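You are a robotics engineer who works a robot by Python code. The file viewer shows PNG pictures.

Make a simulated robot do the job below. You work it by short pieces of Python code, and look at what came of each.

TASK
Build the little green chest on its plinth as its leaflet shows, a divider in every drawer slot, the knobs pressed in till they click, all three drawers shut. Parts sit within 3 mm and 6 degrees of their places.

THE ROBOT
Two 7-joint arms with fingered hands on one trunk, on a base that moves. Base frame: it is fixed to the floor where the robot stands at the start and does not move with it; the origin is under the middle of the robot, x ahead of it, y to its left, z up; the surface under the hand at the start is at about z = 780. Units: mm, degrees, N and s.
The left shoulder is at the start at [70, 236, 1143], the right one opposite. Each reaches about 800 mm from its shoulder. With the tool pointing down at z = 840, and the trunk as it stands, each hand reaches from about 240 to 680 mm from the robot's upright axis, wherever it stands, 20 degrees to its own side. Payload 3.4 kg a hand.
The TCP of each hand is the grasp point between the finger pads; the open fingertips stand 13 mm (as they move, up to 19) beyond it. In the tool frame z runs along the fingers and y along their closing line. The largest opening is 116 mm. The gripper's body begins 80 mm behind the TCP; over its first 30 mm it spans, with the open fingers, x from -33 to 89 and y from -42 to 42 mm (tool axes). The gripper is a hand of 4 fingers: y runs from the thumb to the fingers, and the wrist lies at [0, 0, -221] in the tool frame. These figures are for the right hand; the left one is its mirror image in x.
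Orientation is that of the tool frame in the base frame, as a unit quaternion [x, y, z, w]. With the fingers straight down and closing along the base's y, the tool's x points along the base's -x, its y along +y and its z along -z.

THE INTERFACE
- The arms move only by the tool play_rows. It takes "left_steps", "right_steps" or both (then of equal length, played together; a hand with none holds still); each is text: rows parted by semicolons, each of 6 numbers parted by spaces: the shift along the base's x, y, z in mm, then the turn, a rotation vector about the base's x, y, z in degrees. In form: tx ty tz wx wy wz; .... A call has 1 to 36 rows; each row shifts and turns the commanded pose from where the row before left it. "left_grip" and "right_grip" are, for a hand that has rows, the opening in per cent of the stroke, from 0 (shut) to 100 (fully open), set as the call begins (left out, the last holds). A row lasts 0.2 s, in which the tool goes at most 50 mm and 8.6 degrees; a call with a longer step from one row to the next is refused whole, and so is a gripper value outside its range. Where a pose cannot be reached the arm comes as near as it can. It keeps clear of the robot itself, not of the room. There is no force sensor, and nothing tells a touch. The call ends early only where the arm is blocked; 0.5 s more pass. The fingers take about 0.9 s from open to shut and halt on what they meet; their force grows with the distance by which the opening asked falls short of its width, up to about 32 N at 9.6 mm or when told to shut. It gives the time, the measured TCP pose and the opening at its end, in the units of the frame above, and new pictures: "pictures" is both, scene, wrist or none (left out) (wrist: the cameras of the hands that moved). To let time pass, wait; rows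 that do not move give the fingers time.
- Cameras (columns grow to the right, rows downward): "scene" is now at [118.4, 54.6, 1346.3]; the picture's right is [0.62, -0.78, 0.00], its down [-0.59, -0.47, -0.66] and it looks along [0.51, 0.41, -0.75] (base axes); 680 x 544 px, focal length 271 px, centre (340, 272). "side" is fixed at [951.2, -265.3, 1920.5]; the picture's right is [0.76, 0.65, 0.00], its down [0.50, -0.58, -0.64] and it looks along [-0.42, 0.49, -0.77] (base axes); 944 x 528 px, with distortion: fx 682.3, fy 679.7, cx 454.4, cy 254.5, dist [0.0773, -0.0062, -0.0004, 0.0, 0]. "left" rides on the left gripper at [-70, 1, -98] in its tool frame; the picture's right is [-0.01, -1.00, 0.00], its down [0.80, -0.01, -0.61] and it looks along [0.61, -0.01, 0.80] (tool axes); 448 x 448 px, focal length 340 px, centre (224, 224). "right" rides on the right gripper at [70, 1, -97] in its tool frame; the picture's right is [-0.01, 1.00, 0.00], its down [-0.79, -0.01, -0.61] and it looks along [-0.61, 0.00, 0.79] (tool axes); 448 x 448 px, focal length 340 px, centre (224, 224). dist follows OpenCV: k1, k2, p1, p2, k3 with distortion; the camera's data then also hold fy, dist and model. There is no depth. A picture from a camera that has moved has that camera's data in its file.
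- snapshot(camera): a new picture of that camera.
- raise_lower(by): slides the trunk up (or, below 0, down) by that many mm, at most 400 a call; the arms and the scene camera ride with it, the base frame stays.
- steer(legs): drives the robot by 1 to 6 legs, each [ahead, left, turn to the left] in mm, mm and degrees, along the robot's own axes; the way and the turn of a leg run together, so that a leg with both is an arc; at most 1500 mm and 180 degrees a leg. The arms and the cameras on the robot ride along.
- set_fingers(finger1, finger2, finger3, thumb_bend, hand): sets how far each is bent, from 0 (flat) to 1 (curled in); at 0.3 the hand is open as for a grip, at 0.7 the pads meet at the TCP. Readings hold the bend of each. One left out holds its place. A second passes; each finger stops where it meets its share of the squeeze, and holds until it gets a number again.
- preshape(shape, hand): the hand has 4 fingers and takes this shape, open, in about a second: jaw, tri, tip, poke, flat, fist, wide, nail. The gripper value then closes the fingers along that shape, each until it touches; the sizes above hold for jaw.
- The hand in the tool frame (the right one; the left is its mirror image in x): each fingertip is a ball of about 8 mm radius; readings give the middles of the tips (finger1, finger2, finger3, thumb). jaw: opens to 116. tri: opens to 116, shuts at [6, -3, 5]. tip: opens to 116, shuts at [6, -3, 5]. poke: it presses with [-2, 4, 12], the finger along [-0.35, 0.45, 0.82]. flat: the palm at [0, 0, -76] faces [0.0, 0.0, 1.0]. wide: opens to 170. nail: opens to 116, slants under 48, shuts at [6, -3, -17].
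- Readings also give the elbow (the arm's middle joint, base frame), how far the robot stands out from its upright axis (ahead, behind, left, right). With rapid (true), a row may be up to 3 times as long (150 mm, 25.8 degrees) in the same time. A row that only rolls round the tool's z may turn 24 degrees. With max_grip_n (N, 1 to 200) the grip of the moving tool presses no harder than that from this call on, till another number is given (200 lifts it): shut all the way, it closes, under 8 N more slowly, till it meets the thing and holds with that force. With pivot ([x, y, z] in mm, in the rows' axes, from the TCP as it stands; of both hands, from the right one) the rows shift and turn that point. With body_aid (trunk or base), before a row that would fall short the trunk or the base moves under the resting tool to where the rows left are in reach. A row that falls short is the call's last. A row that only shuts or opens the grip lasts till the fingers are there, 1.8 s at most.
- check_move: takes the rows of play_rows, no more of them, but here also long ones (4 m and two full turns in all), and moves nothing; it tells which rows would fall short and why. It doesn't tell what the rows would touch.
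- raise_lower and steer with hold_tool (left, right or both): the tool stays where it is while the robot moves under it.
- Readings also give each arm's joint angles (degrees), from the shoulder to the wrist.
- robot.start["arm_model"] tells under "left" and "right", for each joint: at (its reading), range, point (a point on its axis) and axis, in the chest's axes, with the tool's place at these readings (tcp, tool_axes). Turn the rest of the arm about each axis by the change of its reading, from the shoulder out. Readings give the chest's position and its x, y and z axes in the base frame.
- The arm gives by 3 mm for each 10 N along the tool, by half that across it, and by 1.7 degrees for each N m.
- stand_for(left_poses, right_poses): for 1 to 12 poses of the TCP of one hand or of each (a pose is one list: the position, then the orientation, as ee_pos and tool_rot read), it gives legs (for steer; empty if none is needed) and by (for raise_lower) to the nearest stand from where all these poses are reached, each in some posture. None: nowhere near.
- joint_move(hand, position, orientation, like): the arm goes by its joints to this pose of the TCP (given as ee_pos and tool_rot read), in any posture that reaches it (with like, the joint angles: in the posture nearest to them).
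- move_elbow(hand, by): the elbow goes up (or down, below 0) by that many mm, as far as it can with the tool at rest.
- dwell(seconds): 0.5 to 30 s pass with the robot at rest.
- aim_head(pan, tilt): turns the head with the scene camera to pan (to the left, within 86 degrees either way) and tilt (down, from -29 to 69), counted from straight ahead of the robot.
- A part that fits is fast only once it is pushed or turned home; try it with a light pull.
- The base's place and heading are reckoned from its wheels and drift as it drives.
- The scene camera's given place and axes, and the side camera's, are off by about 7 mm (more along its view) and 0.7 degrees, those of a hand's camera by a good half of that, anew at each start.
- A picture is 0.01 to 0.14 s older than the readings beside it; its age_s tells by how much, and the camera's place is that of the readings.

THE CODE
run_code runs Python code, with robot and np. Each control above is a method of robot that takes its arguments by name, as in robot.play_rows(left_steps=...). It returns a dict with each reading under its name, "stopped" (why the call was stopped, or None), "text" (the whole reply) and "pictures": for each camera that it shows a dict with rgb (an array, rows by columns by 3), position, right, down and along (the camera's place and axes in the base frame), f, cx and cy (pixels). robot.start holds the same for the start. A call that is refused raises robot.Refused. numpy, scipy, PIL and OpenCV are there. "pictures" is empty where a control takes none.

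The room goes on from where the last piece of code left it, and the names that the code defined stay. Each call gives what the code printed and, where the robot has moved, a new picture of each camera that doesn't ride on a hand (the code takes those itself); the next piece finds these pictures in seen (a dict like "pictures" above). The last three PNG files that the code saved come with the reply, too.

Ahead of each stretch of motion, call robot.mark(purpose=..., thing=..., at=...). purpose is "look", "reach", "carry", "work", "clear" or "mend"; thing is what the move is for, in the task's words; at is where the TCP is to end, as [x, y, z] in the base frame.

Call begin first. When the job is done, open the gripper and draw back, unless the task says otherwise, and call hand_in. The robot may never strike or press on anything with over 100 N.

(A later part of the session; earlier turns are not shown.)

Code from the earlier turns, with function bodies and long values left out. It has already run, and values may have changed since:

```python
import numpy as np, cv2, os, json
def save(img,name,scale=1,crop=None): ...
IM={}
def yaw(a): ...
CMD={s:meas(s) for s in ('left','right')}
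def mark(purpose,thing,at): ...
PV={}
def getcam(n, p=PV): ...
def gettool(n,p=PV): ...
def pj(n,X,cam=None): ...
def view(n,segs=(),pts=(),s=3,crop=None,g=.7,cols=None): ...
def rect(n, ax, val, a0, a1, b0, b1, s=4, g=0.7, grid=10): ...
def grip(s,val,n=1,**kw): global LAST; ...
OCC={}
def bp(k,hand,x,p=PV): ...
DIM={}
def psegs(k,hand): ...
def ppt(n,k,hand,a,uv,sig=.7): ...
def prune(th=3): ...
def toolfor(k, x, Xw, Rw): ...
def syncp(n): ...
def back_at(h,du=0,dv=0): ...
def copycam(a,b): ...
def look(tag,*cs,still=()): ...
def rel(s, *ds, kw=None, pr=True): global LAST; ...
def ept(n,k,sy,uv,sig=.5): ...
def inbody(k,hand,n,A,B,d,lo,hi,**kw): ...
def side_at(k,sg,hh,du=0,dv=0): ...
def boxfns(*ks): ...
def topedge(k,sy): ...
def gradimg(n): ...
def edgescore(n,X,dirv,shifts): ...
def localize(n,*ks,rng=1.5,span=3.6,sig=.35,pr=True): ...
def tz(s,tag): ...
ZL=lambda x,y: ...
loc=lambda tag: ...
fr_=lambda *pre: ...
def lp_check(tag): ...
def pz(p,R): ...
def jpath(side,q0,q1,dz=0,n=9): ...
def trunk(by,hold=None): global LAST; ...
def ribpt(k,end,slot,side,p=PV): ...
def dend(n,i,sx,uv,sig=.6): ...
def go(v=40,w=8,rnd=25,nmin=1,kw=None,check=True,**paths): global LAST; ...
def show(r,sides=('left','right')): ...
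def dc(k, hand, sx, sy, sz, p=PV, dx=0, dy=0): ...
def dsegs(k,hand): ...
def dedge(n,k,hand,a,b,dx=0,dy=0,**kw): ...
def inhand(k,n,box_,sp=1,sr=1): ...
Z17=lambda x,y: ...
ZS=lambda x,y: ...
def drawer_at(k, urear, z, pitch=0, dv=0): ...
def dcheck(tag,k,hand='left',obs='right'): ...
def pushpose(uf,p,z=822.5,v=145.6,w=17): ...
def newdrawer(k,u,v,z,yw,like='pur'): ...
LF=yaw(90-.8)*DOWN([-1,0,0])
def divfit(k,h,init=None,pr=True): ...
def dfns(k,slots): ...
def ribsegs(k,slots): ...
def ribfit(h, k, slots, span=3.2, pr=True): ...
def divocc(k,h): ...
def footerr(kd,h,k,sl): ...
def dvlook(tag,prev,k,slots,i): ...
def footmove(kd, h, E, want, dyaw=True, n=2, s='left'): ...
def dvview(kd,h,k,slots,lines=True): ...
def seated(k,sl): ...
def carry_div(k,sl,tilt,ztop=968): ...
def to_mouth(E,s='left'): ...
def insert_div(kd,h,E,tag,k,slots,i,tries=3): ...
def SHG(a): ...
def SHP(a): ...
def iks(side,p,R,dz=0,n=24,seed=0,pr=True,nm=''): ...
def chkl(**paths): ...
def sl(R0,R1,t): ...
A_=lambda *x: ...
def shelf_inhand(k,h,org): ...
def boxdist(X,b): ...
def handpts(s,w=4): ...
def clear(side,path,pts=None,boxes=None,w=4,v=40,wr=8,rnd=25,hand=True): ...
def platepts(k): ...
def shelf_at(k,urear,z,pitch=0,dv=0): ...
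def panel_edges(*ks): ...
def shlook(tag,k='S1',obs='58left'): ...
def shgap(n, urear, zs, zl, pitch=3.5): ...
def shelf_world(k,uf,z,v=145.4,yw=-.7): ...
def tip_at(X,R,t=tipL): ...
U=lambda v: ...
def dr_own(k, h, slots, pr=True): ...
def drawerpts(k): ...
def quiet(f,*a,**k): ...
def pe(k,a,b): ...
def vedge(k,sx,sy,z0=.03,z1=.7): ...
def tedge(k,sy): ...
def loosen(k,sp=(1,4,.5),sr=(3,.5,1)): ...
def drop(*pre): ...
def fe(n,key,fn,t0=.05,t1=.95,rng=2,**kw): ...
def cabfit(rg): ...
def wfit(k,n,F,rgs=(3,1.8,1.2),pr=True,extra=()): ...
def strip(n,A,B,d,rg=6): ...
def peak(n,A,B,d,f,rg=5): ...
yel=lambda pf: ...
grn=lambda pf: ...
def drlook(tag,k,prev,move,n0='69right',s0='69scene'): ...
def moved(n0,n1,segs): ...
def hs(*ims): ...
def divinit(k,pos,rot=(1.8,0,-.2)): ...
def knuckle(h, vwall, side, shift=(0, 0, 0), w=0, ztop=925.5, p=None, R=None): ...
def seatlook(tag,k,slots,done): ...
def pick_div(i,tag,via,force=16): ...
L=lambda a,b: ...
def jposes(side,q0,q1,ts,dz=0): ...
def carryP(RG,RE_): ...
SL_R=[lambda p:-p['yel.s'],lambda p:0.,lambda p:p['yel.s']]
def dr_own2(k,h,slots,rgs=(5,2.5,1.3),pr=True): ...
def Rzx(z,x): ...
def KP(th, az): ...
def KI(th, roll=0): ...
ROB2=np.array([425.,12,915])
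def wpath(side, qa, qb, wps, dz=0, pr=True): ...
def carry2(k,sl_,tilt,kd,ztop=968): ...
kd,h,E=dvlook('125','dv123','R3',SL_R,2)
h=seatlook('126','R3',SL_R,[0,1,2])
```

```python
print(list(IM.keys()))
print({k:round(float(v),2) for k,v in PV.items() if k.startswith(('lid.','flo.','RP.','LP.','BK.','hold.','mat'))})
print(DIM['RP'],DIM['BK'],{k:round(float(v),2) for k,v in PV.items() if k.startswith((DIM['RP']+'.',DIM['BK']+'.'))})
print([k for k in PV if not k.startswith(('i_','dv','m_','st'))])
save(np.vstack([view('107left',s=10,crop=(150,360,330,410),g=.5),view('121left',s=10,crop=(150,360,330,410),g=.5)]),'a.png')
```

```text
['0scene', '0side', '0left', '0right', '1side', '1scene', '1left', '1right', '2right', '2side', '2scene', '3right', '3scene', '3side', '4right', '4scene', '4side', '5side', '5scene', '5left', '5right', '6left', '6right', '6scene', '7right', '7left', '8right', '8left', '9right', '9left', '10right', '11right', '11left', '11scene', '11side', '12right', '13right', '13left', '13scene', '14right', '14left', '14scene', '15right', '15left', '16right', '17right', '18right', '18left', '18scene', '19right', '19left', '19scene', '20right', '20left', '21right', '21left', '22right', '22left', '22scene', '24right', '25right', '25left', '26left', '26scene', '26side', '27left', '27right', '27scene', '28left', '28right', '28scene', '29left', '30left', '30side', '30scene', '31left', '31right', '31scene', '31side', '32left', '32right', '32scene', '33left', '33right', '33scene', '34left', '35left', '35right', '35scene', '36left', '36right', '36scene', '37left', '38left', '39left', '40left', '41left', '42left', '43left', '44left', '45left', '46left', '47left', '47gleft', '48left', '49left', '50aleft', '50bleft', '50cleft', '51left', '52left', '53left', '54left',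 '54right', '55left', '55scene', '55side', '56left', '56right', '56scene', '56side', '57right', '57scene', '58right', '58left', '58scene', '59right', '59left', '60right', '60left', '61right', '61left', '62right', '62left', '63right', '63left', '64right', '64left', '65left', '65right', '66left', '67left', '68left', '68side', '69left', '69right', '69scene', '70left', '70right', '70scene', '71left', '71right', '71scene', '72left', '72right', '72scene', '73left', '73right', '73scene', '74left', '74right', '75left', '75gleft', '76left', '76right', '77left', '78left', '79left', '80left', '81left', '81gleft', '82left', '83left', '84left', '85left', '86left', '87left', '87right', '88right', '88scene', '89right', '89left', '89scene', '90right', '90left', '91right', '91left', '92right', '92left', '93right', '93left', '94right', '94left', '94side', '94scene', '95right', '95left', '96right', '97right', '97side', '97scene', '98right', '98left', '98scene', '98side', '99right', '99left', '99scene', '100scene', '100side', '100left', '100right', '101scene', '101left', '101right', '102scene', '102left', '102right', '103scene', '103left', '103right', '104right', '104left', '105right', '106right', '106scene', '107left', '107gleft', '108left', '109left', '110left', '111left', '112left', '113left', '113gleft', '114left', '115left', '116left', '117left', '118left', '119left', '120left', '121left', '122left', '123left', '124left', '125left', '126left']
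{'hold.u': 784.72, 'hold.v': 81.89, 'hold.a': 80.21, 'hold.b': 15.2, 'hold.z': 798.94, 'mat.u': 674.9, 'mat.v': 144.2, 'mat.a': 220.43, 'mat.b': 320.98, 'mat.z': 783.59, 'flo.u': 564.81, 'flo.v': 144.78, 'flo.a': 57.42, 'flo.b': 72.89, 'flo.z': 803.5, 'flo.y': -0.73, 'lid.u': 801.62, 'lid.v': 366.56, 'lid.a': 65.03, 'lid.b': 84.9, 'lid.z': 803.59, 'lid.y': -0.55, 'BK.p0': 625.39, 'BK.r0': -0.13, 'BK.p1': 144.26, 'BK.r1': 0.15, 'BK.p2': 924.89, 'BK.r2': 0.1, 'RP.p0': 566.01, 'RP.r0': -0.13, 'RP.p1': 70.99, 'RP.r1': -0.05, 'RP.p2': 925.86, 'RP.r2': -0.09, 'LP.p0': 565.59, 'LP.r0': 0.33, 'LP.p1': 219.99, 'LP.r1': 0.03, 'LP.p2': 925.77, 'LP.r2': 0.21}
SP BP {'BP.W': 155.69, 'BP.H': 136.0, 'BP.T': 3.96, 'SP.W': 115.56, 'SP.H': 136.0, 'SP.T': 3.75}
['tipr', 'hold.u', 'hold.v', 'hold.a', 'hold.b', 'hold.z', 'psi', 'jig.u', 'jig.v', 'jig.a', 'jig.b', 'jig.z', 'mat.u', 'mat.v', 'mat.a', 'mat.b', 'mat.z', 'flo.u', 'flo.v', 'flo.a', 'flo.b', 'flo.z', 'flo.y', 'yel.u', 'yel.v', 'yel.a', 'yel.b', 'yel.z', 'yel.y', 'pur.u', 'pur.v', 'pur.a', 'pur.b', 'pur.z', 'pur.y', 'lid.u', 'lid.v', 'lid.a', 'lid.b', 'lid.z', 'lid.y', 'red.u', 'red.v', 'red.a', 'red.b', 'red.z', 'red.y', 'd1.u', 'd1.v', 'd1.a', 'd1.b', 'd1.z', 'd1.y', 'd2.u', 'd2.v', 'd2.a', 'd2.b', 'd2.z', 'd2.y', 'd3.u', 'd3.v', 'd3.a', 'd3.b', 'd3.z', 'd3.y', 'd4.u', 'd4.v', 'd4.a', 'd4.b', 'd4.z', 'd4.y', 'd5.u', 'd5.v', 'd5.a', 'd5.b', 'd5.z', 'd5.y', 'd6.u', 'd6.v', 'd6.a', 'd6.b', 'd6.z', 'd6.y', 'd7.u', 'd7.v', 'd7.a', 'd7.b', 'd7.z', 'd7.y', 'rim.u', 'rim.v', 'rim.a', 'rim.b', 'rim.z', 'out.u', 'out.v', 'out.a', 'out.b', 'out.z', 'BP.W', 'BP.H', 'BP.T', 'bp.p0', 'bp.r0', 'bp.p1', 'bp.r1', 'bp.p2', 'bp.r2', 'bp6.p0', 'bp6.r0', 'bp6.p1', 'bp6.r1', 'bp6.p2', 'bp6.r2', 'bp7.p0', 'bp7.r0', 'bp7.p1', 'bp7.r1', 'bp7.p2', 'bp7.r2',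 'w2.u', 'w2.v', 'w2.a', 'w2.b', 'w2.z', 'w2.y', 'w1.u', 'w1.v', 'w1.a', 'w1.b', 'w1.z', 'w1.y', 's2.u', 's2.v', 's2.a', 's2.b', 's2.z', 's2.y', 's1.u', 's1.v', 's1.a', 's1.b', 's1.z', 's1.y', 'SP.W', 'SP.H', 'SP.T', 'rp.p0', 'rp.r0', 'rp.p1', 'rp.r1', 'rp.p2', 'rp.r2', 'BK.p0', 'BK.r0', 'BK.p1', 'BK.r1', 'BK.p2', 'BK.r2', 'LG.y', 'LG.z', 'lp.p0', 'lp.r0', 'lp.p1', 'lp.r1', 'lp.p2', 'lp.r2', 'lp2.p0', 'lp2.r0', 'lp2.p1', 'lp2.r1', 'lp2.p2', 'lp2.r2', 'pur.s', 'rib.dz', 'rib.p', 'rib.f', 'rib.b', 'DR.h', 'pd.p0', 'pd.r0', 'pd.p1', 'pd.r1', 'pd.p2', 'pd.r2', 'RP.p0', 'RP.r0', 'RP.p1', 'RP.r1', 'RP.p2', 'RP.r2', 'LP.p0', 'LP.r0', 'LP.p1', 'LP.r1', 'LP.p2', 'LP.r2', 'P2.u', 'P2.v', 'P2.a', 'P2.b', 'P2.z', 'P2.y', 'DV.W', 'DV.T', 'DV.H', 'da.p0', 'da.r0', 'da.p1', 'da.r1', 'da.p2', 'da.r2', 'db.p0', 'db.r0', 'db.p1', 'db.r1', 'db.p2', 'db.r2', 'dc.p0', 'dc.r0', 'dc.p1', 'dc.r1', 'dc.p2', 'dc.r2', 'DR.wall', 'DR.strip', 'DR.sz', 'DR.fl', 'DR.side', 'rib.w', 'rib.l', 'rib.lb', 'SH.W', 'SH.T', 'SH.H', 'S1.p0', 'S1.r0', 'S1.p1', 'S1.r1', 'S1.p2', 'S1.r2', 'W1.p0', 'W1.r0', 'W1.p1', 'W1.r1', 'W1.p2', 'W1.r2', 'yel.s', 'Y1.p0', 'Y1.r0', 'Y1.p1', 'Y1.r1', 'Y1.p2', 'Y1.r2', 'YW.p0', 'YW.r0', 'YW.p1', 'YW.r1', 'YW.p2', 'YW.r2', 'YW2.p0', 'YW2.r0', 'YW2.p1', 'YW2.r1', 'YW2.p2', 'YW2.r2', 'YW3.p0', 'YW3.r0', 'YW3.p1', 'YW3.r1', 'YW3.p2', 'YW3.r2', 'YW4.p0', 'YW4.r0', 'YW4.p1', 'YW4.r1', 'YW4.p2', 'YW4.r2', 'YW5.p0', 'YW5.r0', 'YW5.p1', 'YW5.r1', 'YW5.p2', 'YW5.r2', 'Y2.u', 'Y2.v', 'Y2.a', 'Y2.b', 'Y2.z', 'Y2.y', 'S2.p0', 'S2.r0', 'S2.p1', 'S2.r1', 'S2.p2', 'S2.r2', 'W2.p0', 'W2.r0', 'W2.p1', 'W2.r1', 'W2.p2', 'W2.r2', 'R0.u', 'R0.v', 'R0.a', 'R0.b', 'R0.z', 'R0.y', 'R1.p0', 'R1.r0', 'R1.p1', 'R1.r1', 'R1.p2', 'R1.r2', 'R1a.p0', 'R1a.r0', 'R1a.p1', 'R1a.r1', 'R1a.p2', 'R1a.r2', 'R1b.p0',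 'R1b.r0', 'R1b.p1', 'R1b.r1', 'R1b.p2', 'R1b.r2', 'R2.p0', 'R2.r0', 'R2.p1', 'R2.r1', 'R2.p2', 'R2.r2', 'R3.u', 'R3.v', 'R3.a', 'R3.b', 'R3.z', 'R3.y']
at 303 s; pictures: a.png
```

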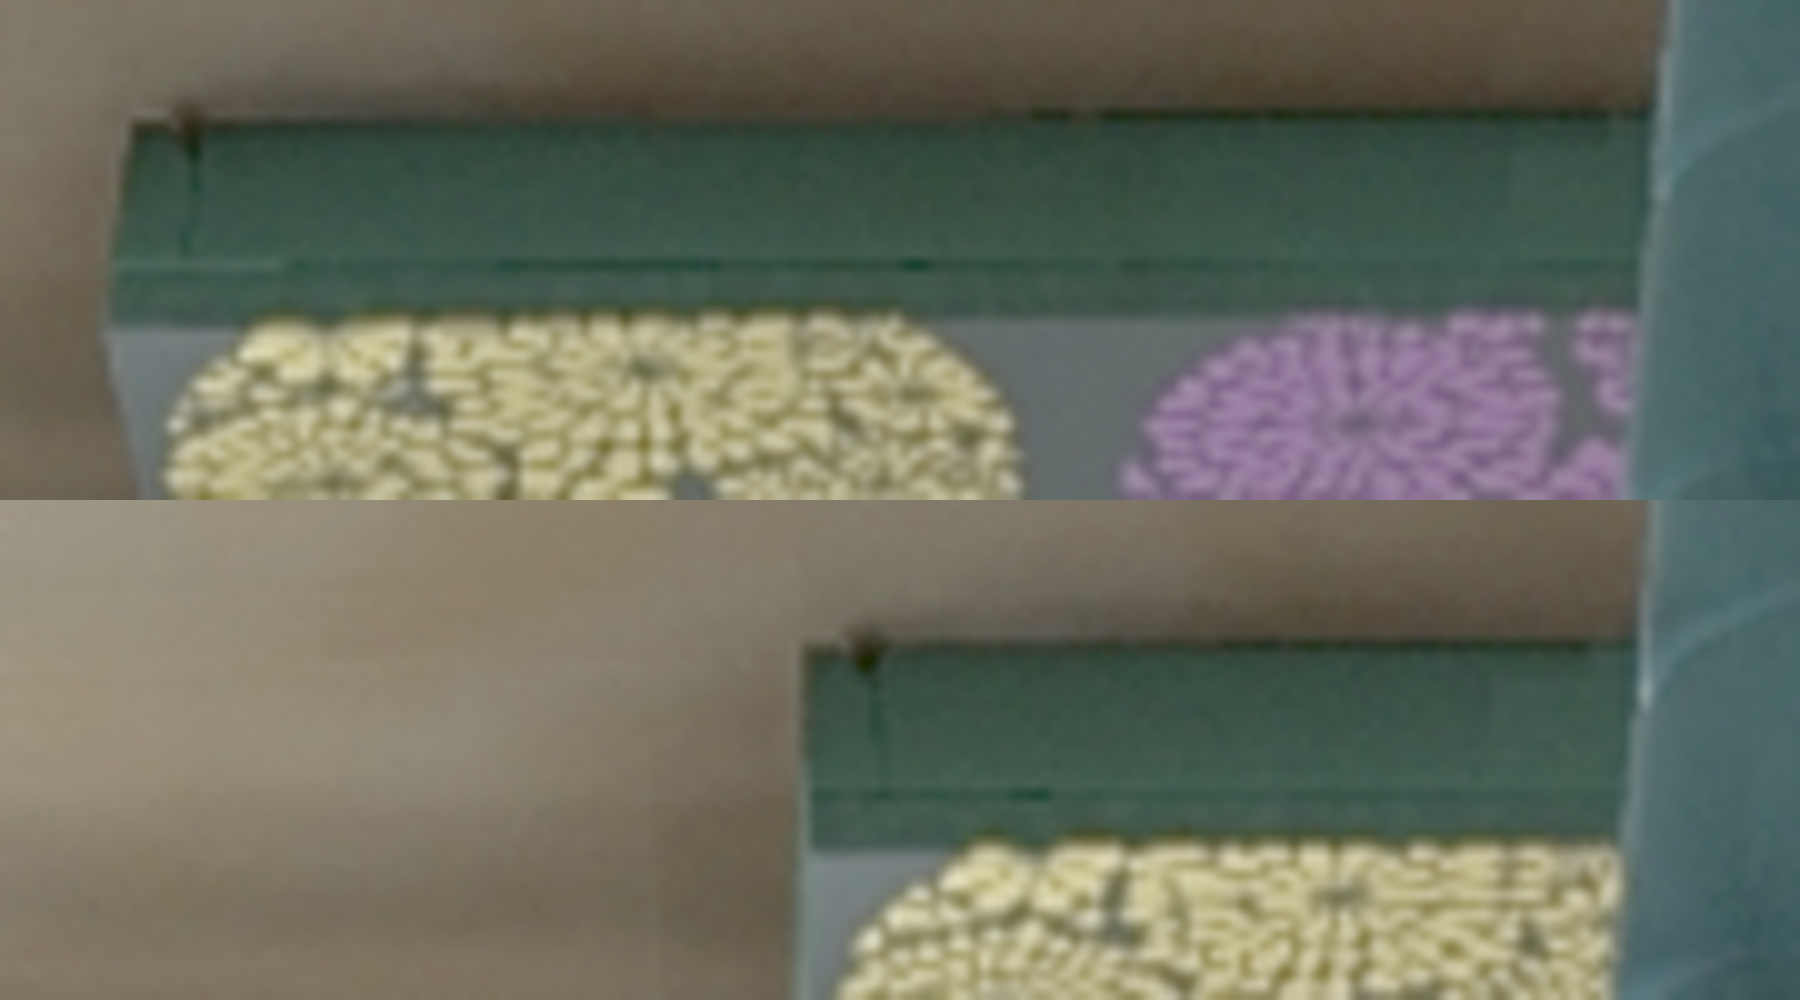

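```python
ims=[rect(n,'u',PV['lid.u']-PV['lid.a']-.7,272,332,775,810,s=14,grid=5,g=.45) for n in ('107left','121left')]
save(hs(*ims),'a.png')
# which pictures see the lid well
L=[]
for n in IM:
    try:
        o,R=getcam(n)
    except Exception as e: continue
    for nm,X in (('right face',[801,281.5,795]),('far face',[866,366,795]),('left face',[801,451,795])):
        d=np.array(X)-o
        if d@R[:,2]<=0: continue
        q=pj(n,np.array(X,float));Hh,Ww=IM[n]['rgb'].shape[:2]
        nrm={'right face':[0,-1,0],'far face':[1,0,0],'left face':[0,1,0]}[nm]
        c=-d@nrm/np.linalg.norm(d)
        if 0<q[0]<Ww and 0<q[1]<Hh and c>.15: L.append((round(np.linalg.norm(d)/IM[n]['f'],2) if 'f' in IM[n] else round(np.linalg.norm(d)),n,nm,q.round().tolist(),round(c,2)))
print(sorted(L)[:30])
```

```text
[(np.float64(1.01), '10right', 'right face', [18.0, 260.0], np.float64(0.59)), (np.float64(1.01), '9right', 'right face', [19.0, 260.0], np.float64(0.6)), (np.float64(1.02), '8right', 'right face', [21.0, 256.0], np.float64(0.59)), (np.float64(1.04), '52left', 'right face', [352.0, 386.0], np.float64(0.35)), (np.float64(1.04), '53left', 'right face', [350.0, 387.0], np.float64(0.35)), (np.float64(1.04), '54left', 'right face', [350.0, 387.0], np.float64(0.35)), (np.float64(1.04), '55left', 'right face', [354.0, 386.0], np.float64(0.35)), (np.float64(1.04), '7right', 'right face', [23.0, 251.0], np.float64(0.58)), (np.float64(1.05), '51left', 'right face', [346.0, 375.0], np.float64(0.37)), (np.float64(1.05), '6right', 'right face', [27.0, 244.0], np.float64(0.57)), (np.float64(1.06), '46left', 'right face', [423.0, 420.0], np.float64(0.39)), (np.float64(1.06), '49left', 'right face', [346.0, 366.0], np.float64(0.37)), (np.float64(1.06), '50aleft', 'right face', [345.0, 367.0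], np.float64(0.37)), (np.float64(1.06), '50bleft', 'right face', [344.0, 368.0], np.float64(0.37)), (np.float64(1.06), '50cleft', 'right face', [344.0, 369.0], np.float64(0.37)), (np.float64(1.07), '45left', 'right face', [424.0, 417.0], np.float64(0.39)), (np.float64(1.08), '44left', 'right face', [418.0, 407.0], np.float64(0.38)), (np.float64(1.08), '48left', 'right face', [336.0, 356.0], np.float64(0.35)), (np.float64(1.08), '85left', 'right face', [321.0, 339.0], np.float64(0.3)), (np.float64(1.08), '86left', 'right face', [312.0, 336.0], np.float64(0.32)), (np.float64(1.09), '43left', 'right face', [417.0, 407.0], np.float64(0.38)), (np.float64(1.09), '83left', 'right face', [318.0, 335.0], np.float64(0.3)), (np.float64(1.09), '84left', 'right face', [322.0, 334.0], np.float64(0.31)), (np.float64(1.1), '41left', 'right face', [412.0, 394.0], np.float64(0.38)), (np.float64(1.1), '42left', 'right face', [411.0, 394.0], np.float64(0.38)), (np.float64(1.12), '79left', 'right face', [428.0, 386.0], np.float64(0.39)), (np.float64(1.12), '80left', 'right face', [438.0, 396.0], np.float64(0.38)), (np.float64(1.13), '5right', 'right face', [101.0, 250.0], np.float64(0.63)), (np.float64(1.13), '78left', 'right face', [425.0, 380.0], np.float64(0.39)), (np.float64(1.13), '82left', 'right face', [315.0, 330.0], np.float64(0.3))]
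at 303 s; pictures: a.png
```

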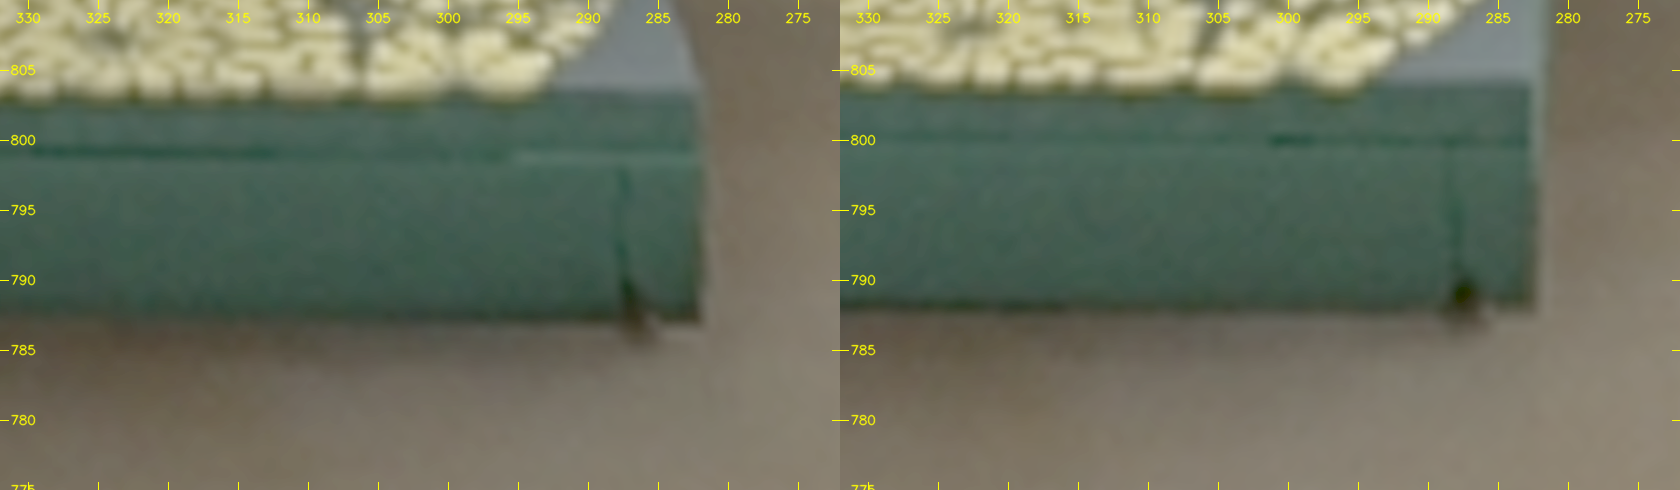

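```python
print({k:round(float(v),2) for k,v in PV.items() if k.startswith(('rim.','out.','LG.'))})
L=[]
for n in list(IM)[:60]:
    try: o,R=getcam(n)
    except: continue
    X=np.array([625.,145,803]);d=X-o
    if d@R[:,2]>0:
        q=pj(n,X);Hh,Ww=IM[n]['rgb'].shape[:2]
        if 0<q[0]<Ww and 0<q[1]<Hh: L.append((round(float(np.linalg.norm(d)/IM[n]['f']),2),n,q.round().tolist()))
print(sorted(L)[:14])
save(np.vstack([hs(view('5left',s=2,g=.55),view('5right',s=2,g=.55)),hs(view('6left',s=2,g=.55),view('11left',s=2,g=.55))]),'a.png')
```

```text
{'rim.u': 567.92, 'rim.v': 144.26, 'rim.a': 60.54, 'rim.b': 79.02, 'rim.z': 803.52, 'out.u': 568.06, 'out.v': 144.79, 'out.a': 65.19, 'out.b': 84.17, 'out.z': 803.46, 'LG.y': -8.82, 'LG.z': 49.3}
[(0.64, '10right', [221.0, 99.0]), (0.64, '9right', [221.0, 99.0]), (0.66, '8right', [221.0, 96.0]), (0.68, '7right', [217.0, 93.0]), (0.7, '6right', [217.0, 89.0]), (0.83, '5right', [278.0, 127.0]), (1.1, '11left', [247.0, 316.0]), (1.1, '13left', [247.0, 316.0]), (1.1, '14left', [247.0, 316.0]), (1.1, '15left', [247.0, 316.0]), (1.1, '18left', [247.0, 317.0]), (1.1, '19left', [247.0, 317.0]), (1.1, '20left', [247.0, 317.0]), (1.1, '21left', [247.0, 317.0])]
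at 303 s; pictures: a.png
```

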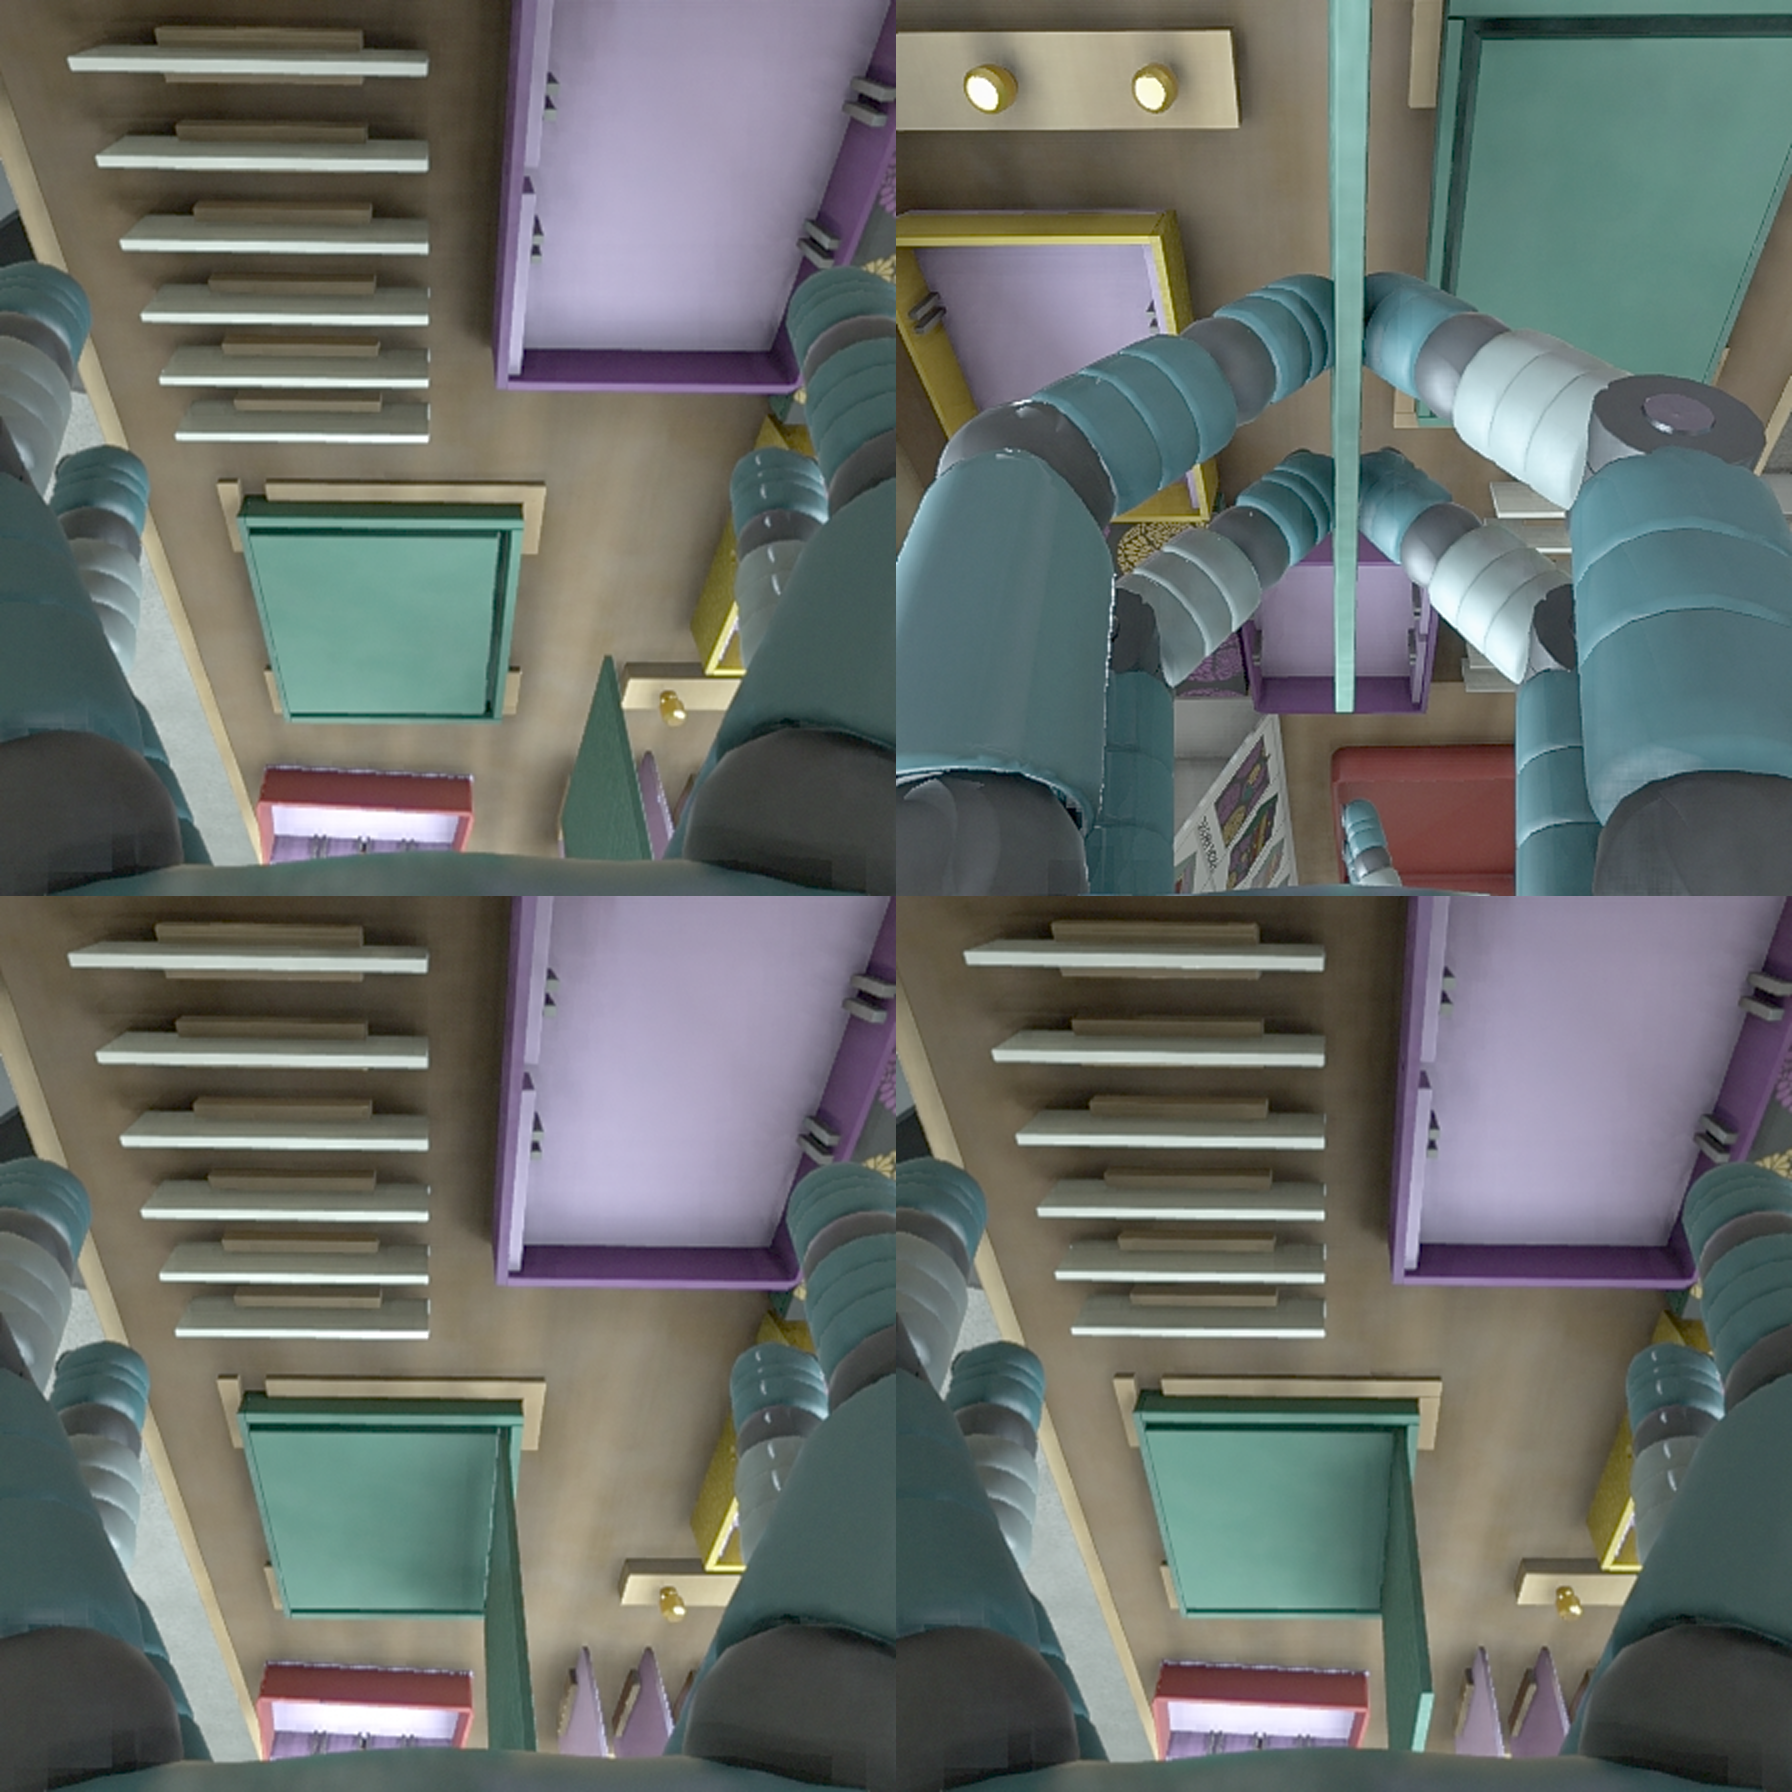

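```python
LL=yaw(-90)*LF;LR=yaw(90)*LF
print('LF cam dir',-LF.apply([1,0,0]).round(2),'LL',-LL.apply([1,0,0]).round(2),'LR',-LR.apply([1,0,0]).round(2), LF.apply([1,0,0]))
for dz in (-170,-205,-235):
    for nm,R in (('camL',LL),('camR',LR)):
        iks('left',[801.6,366.6,797],R,dz=dz,n=12,nm=f'pick {nm} dz{dz}')
for dz in (-205,-100,-60,0):
    for nm,R in (('camL',LL),('camR',LR)):
        iks('left',[568,145,925],R,dz=dz,n=12,nm=f'place {nm} dz{dz}')
for dz in (-170,-205,-235): iks('right',ROB2,SHP(92),dz=dz,n=10,nm=f'obs dz{dz}')
```

```text
LF cam dir [-1.    0.01 -0.  ] LL [ 0.01  1.   -0.  ] LR [-0.01 -1.   -0.  ] [ 1.   -0.01  0.  ]
    pick camL dz-170 [ 76   9 -92  35 -95  76  19] margin 32 elbow [ 516.  440. 1095.] 5
    pick camL dz-170 [  76    9  -93   35   86  -76 -161] margin 11 elbow [ 516.  441. 1096.] 3
    pick camR dz-170 [  76    9  -94   35  -93   75 -161] margin 11 elbow [ 516.  441. 1096.] 3
    pick camR dz-170 [ 75   9 -92  36  85 -76  19] margin 32 elbow [ 516.  441. 1094.] 7
    pick camL dz-205 [ 82  12 -99  42 -88  77  22] margin 35 elbow [ 518.  456. 1086.] 5
    pick camL dz-205 [  79   13  -92   42   86  -79 -158] margin 14 elbow [ 517.  457. 1078.] 3
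    pick camR dz-205 [  79   13  -92   42  -94   79 -158] margin 14 elbow [ 517.  457. 1077.] 3
    pick camR dz-205 [ 79  13 -91  42  85 -80  22] margin 35 elbow [ 516.  458. 1075.] 7
    pick camL dz-235 [  90   13 -112   46  -74   75   23] margin 35 elbow [ 521.  460. 1091.] 5
    pick camL dz-235 [  82   15  -91   46   87  -82 -156] margin 16 elbow [ 517.  466. 1061.] 3
    pick camR dz-235 [  82   15  -91   46  -94   82 -156] margin 16 elbow [ 517.  466. 1060.] 3
    pick camR dz-235 [  87   14 -104   46   98  -78   24] margin 37 elbow [ 519.  464. 1079.] 7
    place camL dz-205 [ 115    7 -108  104  -68   71   82] margin 30 elbow [ 505.  429. 1236.] 5
    place camL dz-205 [ 89  10 -86 104  90 -93 -94] margin 22 elbow [ 524.  446. 1129.] 3
    place camR dz-205 [104  10 -99 104 -78  80 -95] margin 33 elbow [ 517.  442. 1193.] 3
    place camR dz-205 [102  10 -98 104 101 -82  85] margin 33 elbow [ 519.  444. 1185.] 7
    place camL dz-100 [ 101    4 -115  102  -84   65   86] margin 27 elbow [ 525.  419. 1274.] 5
    place camL dz-100 [ 83   9 -99 102  81 -81 -94] margin 32 elbow [ 522.  442. 1197.] 3
    place camR dz-100 [  96    6 -111  102  -88   69  -93] margin 29 elbow [ 526.  427. 1255.] 3
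    place camR dz-100 [  93    7 -108  102   89  -72   87] margin 30 elbow [ 526.  432. 1240.] 7
    place camL dz-60 [  91    5 -113   99  -93   67   87] margin 28 elbow [ 528.  422. 1268.] 5
    place camL dz-60 [  80    8 -103   99   78  -77  -95] margin 31 elbow [ 521.  437. 1222.] 3
    place camR dz-60 [  72   10  -96   99 -109   84  -97] margin 31 elbow [ 510.  442. 1187.] 3
    place camR dz-60 [  89    5 -112   99   86  -69   87] margin 28 elbow [ 527.  425. 1259.] 7
    place camL dz0 [  60    9  -94   92 -120   83   79] margin 32 elbow [ 489.  435. 1197.] 5
    place camL dz0 [  76    6 -110   92   74  -70  -96] margin 29 elbow [ 516.  424. 1257.] 3
    place camR dz0 [  67    8 -101   92 -114   78  -99] margin 31 elbow [ 502.  433. 1222.] 3
    place camR dz0 [ 61   9 -95  92  61 -83  79] margin 32 elbow [ 490.  435. 1200.] 7
    obs dz-170 [ 29  98 -95 128   4  58  21] margin 16 elbow [ 336. -349. 1168.] 6
    obs dz-205 [ 30 105 -93 134   4  58  25] margin 10 elbow [ 320. -348. 1162.] 6
    obs dz-205 [  92  118 -144  134  158  -62 -129] margin 3 elbow [ 225. -335. 1099.] 1
    obs dz-235 [ 33 111 -92 139   4  59  29] margin 5 elbow [ 302. -344. 1155.] 5
    obs dz-235 [  92  125 -138  139  155  -64 -121] margin 5 elbow [ 198. -325. 1071.] 3
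at 303 s; pictures: none, as the robot has not moved
```

```python
mark('reach','lid',[801.6,366.6,797])
p,R=CMD['left']
go(left=[(p+[0,0,22],R),(np.array([556,180,985.]),LF)],v=30,rnd=15)
LAST=robot.preshape(shape='wide',hand='left');print(LAST['left_width'],LAST['left_fingertips'],LAST['left_bend'])
look('127','left','right','scene',still={'right':'106right'})
save(hs(view('127left',psegs('RP',None)+psegs('LP',None)+psegs('BK',None),s=2),view('127right',s=2)),'a.png')
save(view('127left',s=3),'b.png')
```

```text
left [557.  179.2 984.5] err [ 1.  -0.8 -0.5] rot [-0.1 -0.3 -0.2] w 9.3 q [  41   13  -68  107 -136  107  159] 
169.5 [[-18.9, 92.5, -11.2], [19.2, 92.5, -11.4], [18.6, -91.8, -11.1], [-18.9, -92.6, -11.5]] [0.0, 0.0, 0.0, 0.0]
at 305 s; pictures: scene, side, a.png, b.png
```

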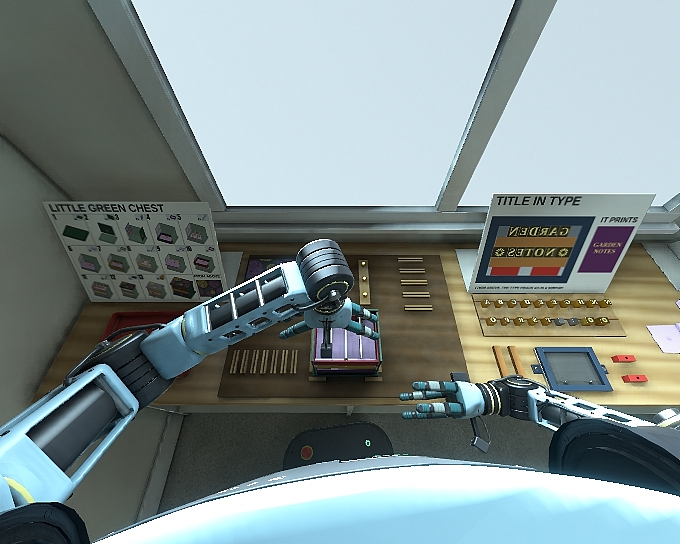

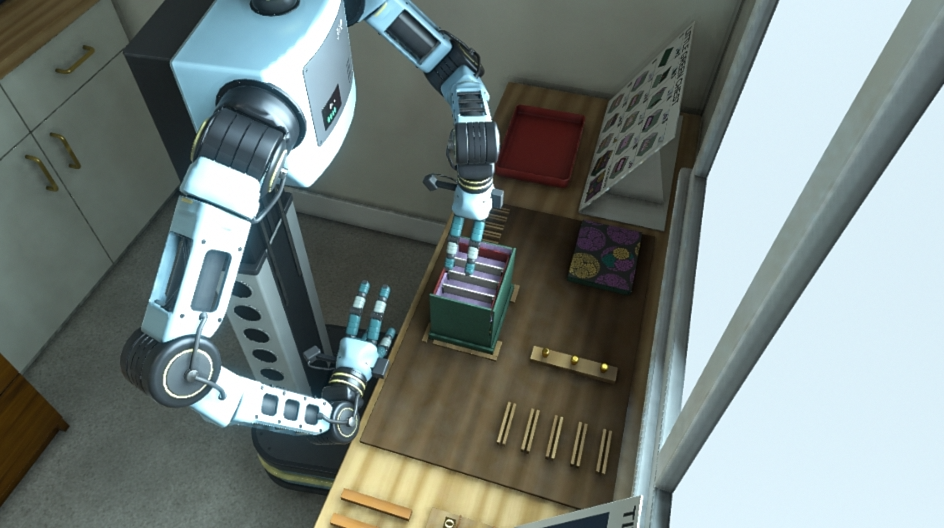

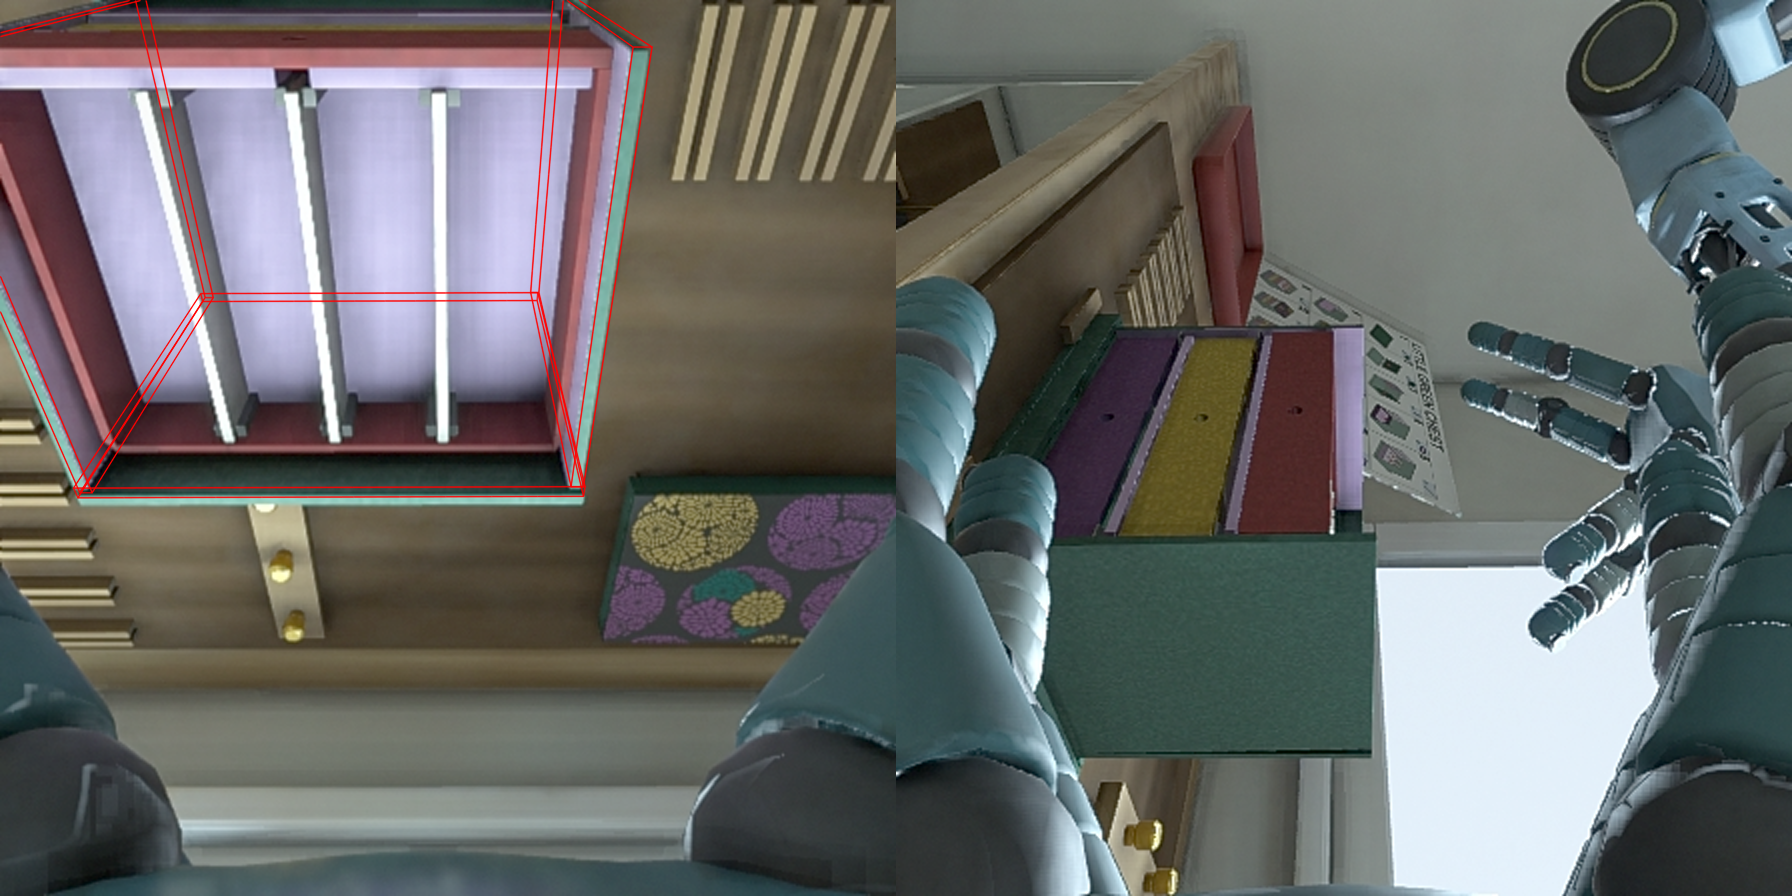

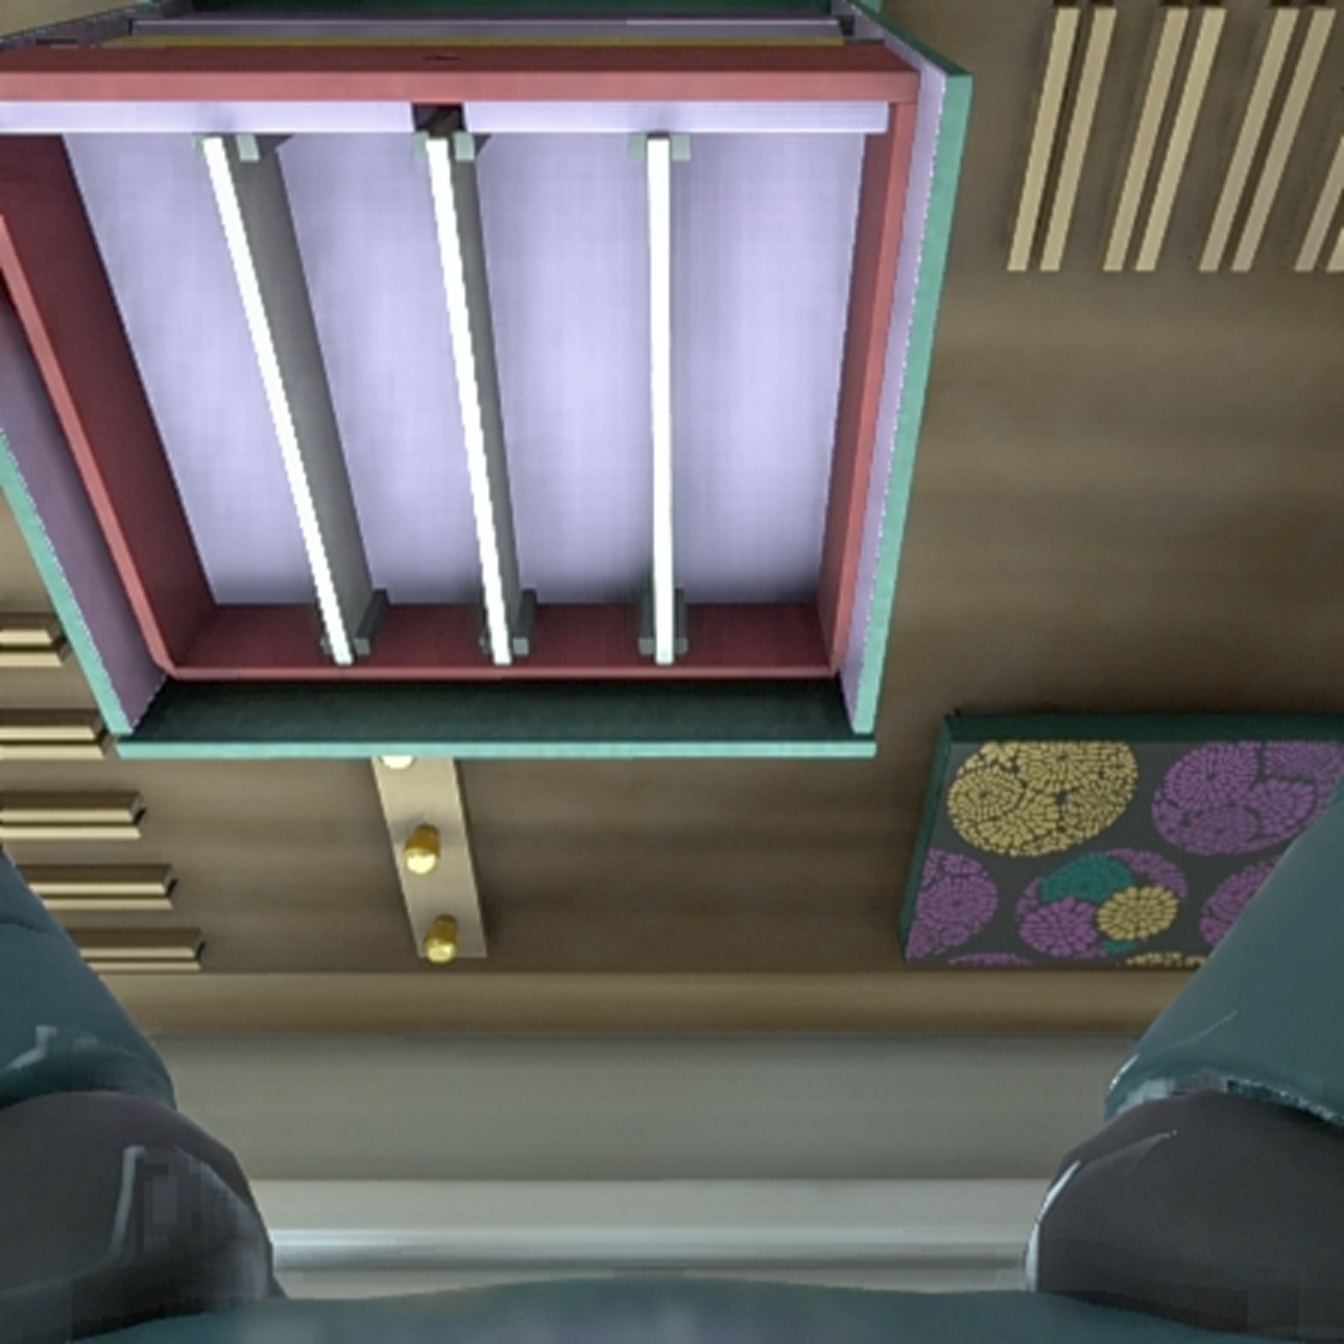

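```python
h='127left';OCC[h]=[]
localize(h,'lid:fr','hold:lr','R3:flr',span=2.4)
save(np.vstack([hs(rect(h,'z',925.7,205,235,612,642,s=20,grid=5,g=.6),rect(h,'z',925.7,55,85,612,642,s=20,grid=5,g=.6),rect(h,'z',925.7,205,235,495,525,s=20,grid=5,g=.6)),
 np.pad(rect(h,'z',925.7,55,235,500,640,s=7,grid=10,g=.6),((0,0),(0,1800-1260),(0,0)))]),'a.png')
```

```text
Traceback (most recent call last):
  File "code228", line 2, in <module>
    localize(h,'lid:fr','hold:lr','R3:flr',span=2.4)
    ~~~~~~~~^^^^^^^^^^^^^^^^^^^^^^^^^^^^^^^^^^^^^^^^
  File "code50", line 31, in localize
    for key,fn in fns.items(): fitedge(n,key,fn,rng=rng,sig=sig)
                               ~~~~~~~^^^^^^^^^^^^^^^^^^^^^^^^^^
  File "code27", line 52, in fitedge
    obs_line(n,key,fn,ends,sig);FOUND[(n,key)]=(q[ii[0]],q[ii[-1]]);return co
    ~~~~~~~~^^^^^^^^^^^^^^^^^^^
  File "code17", line 88, in obs_line
    ms=np.array([nrm(n,q) for q in uvs]);f=IM[n]['f']
                 ~~~^^^^^
TypeError: 'list' object is not callable
at 305 s; pictures: none, as the robot has not moved
```

```python
import linecache,re
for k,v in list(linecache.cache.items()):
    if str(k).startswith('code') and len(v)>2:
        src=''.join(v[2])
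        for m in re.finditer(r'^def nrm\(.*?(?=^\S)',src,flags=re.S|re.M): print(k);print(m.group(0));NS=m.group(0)
```

```text
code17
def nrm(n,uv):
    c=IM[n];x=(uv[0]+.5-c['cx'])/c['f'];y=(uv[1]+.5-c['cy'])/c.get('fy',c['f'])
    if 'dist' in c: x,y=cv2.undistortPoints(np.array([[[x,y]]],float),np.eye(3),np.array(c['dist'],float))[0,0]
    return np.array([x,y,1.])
at 305 s; pictures: none, as the robot has not moved
```

```python
exec(NS)
h='127left';OCC[h]=[]
localize(h,'lid:fr','hold:lr','R3:flr',span=2.4)
save(np.vstack([hs(rect(h,'z',925.7,205,235,612,642,s=20,grid=5,g=.6),rect(h,'z',925.7,55,85,612,642,s=20,grid=5,g=.6),rect(h,'z',925.7,205,235,495,525,s=20,grid=5,g=.6)),
 np.pad(rect(h,'z',925.7,55,235,500,640,s=7,grid=10,g=.6),((0,0),(0,1800-1260),(0,0)))]),'a.png')
```

```text
127left ['lid:f', 'lid:r', 'hold:l', 'hold:r', 'R3:f', 'R3:l', 'R3:r'] rms 0.81 shift [-0.37 -0.02  0.22] [556.88 180.28 984.89]
at 305 s; pictures: a.png
```

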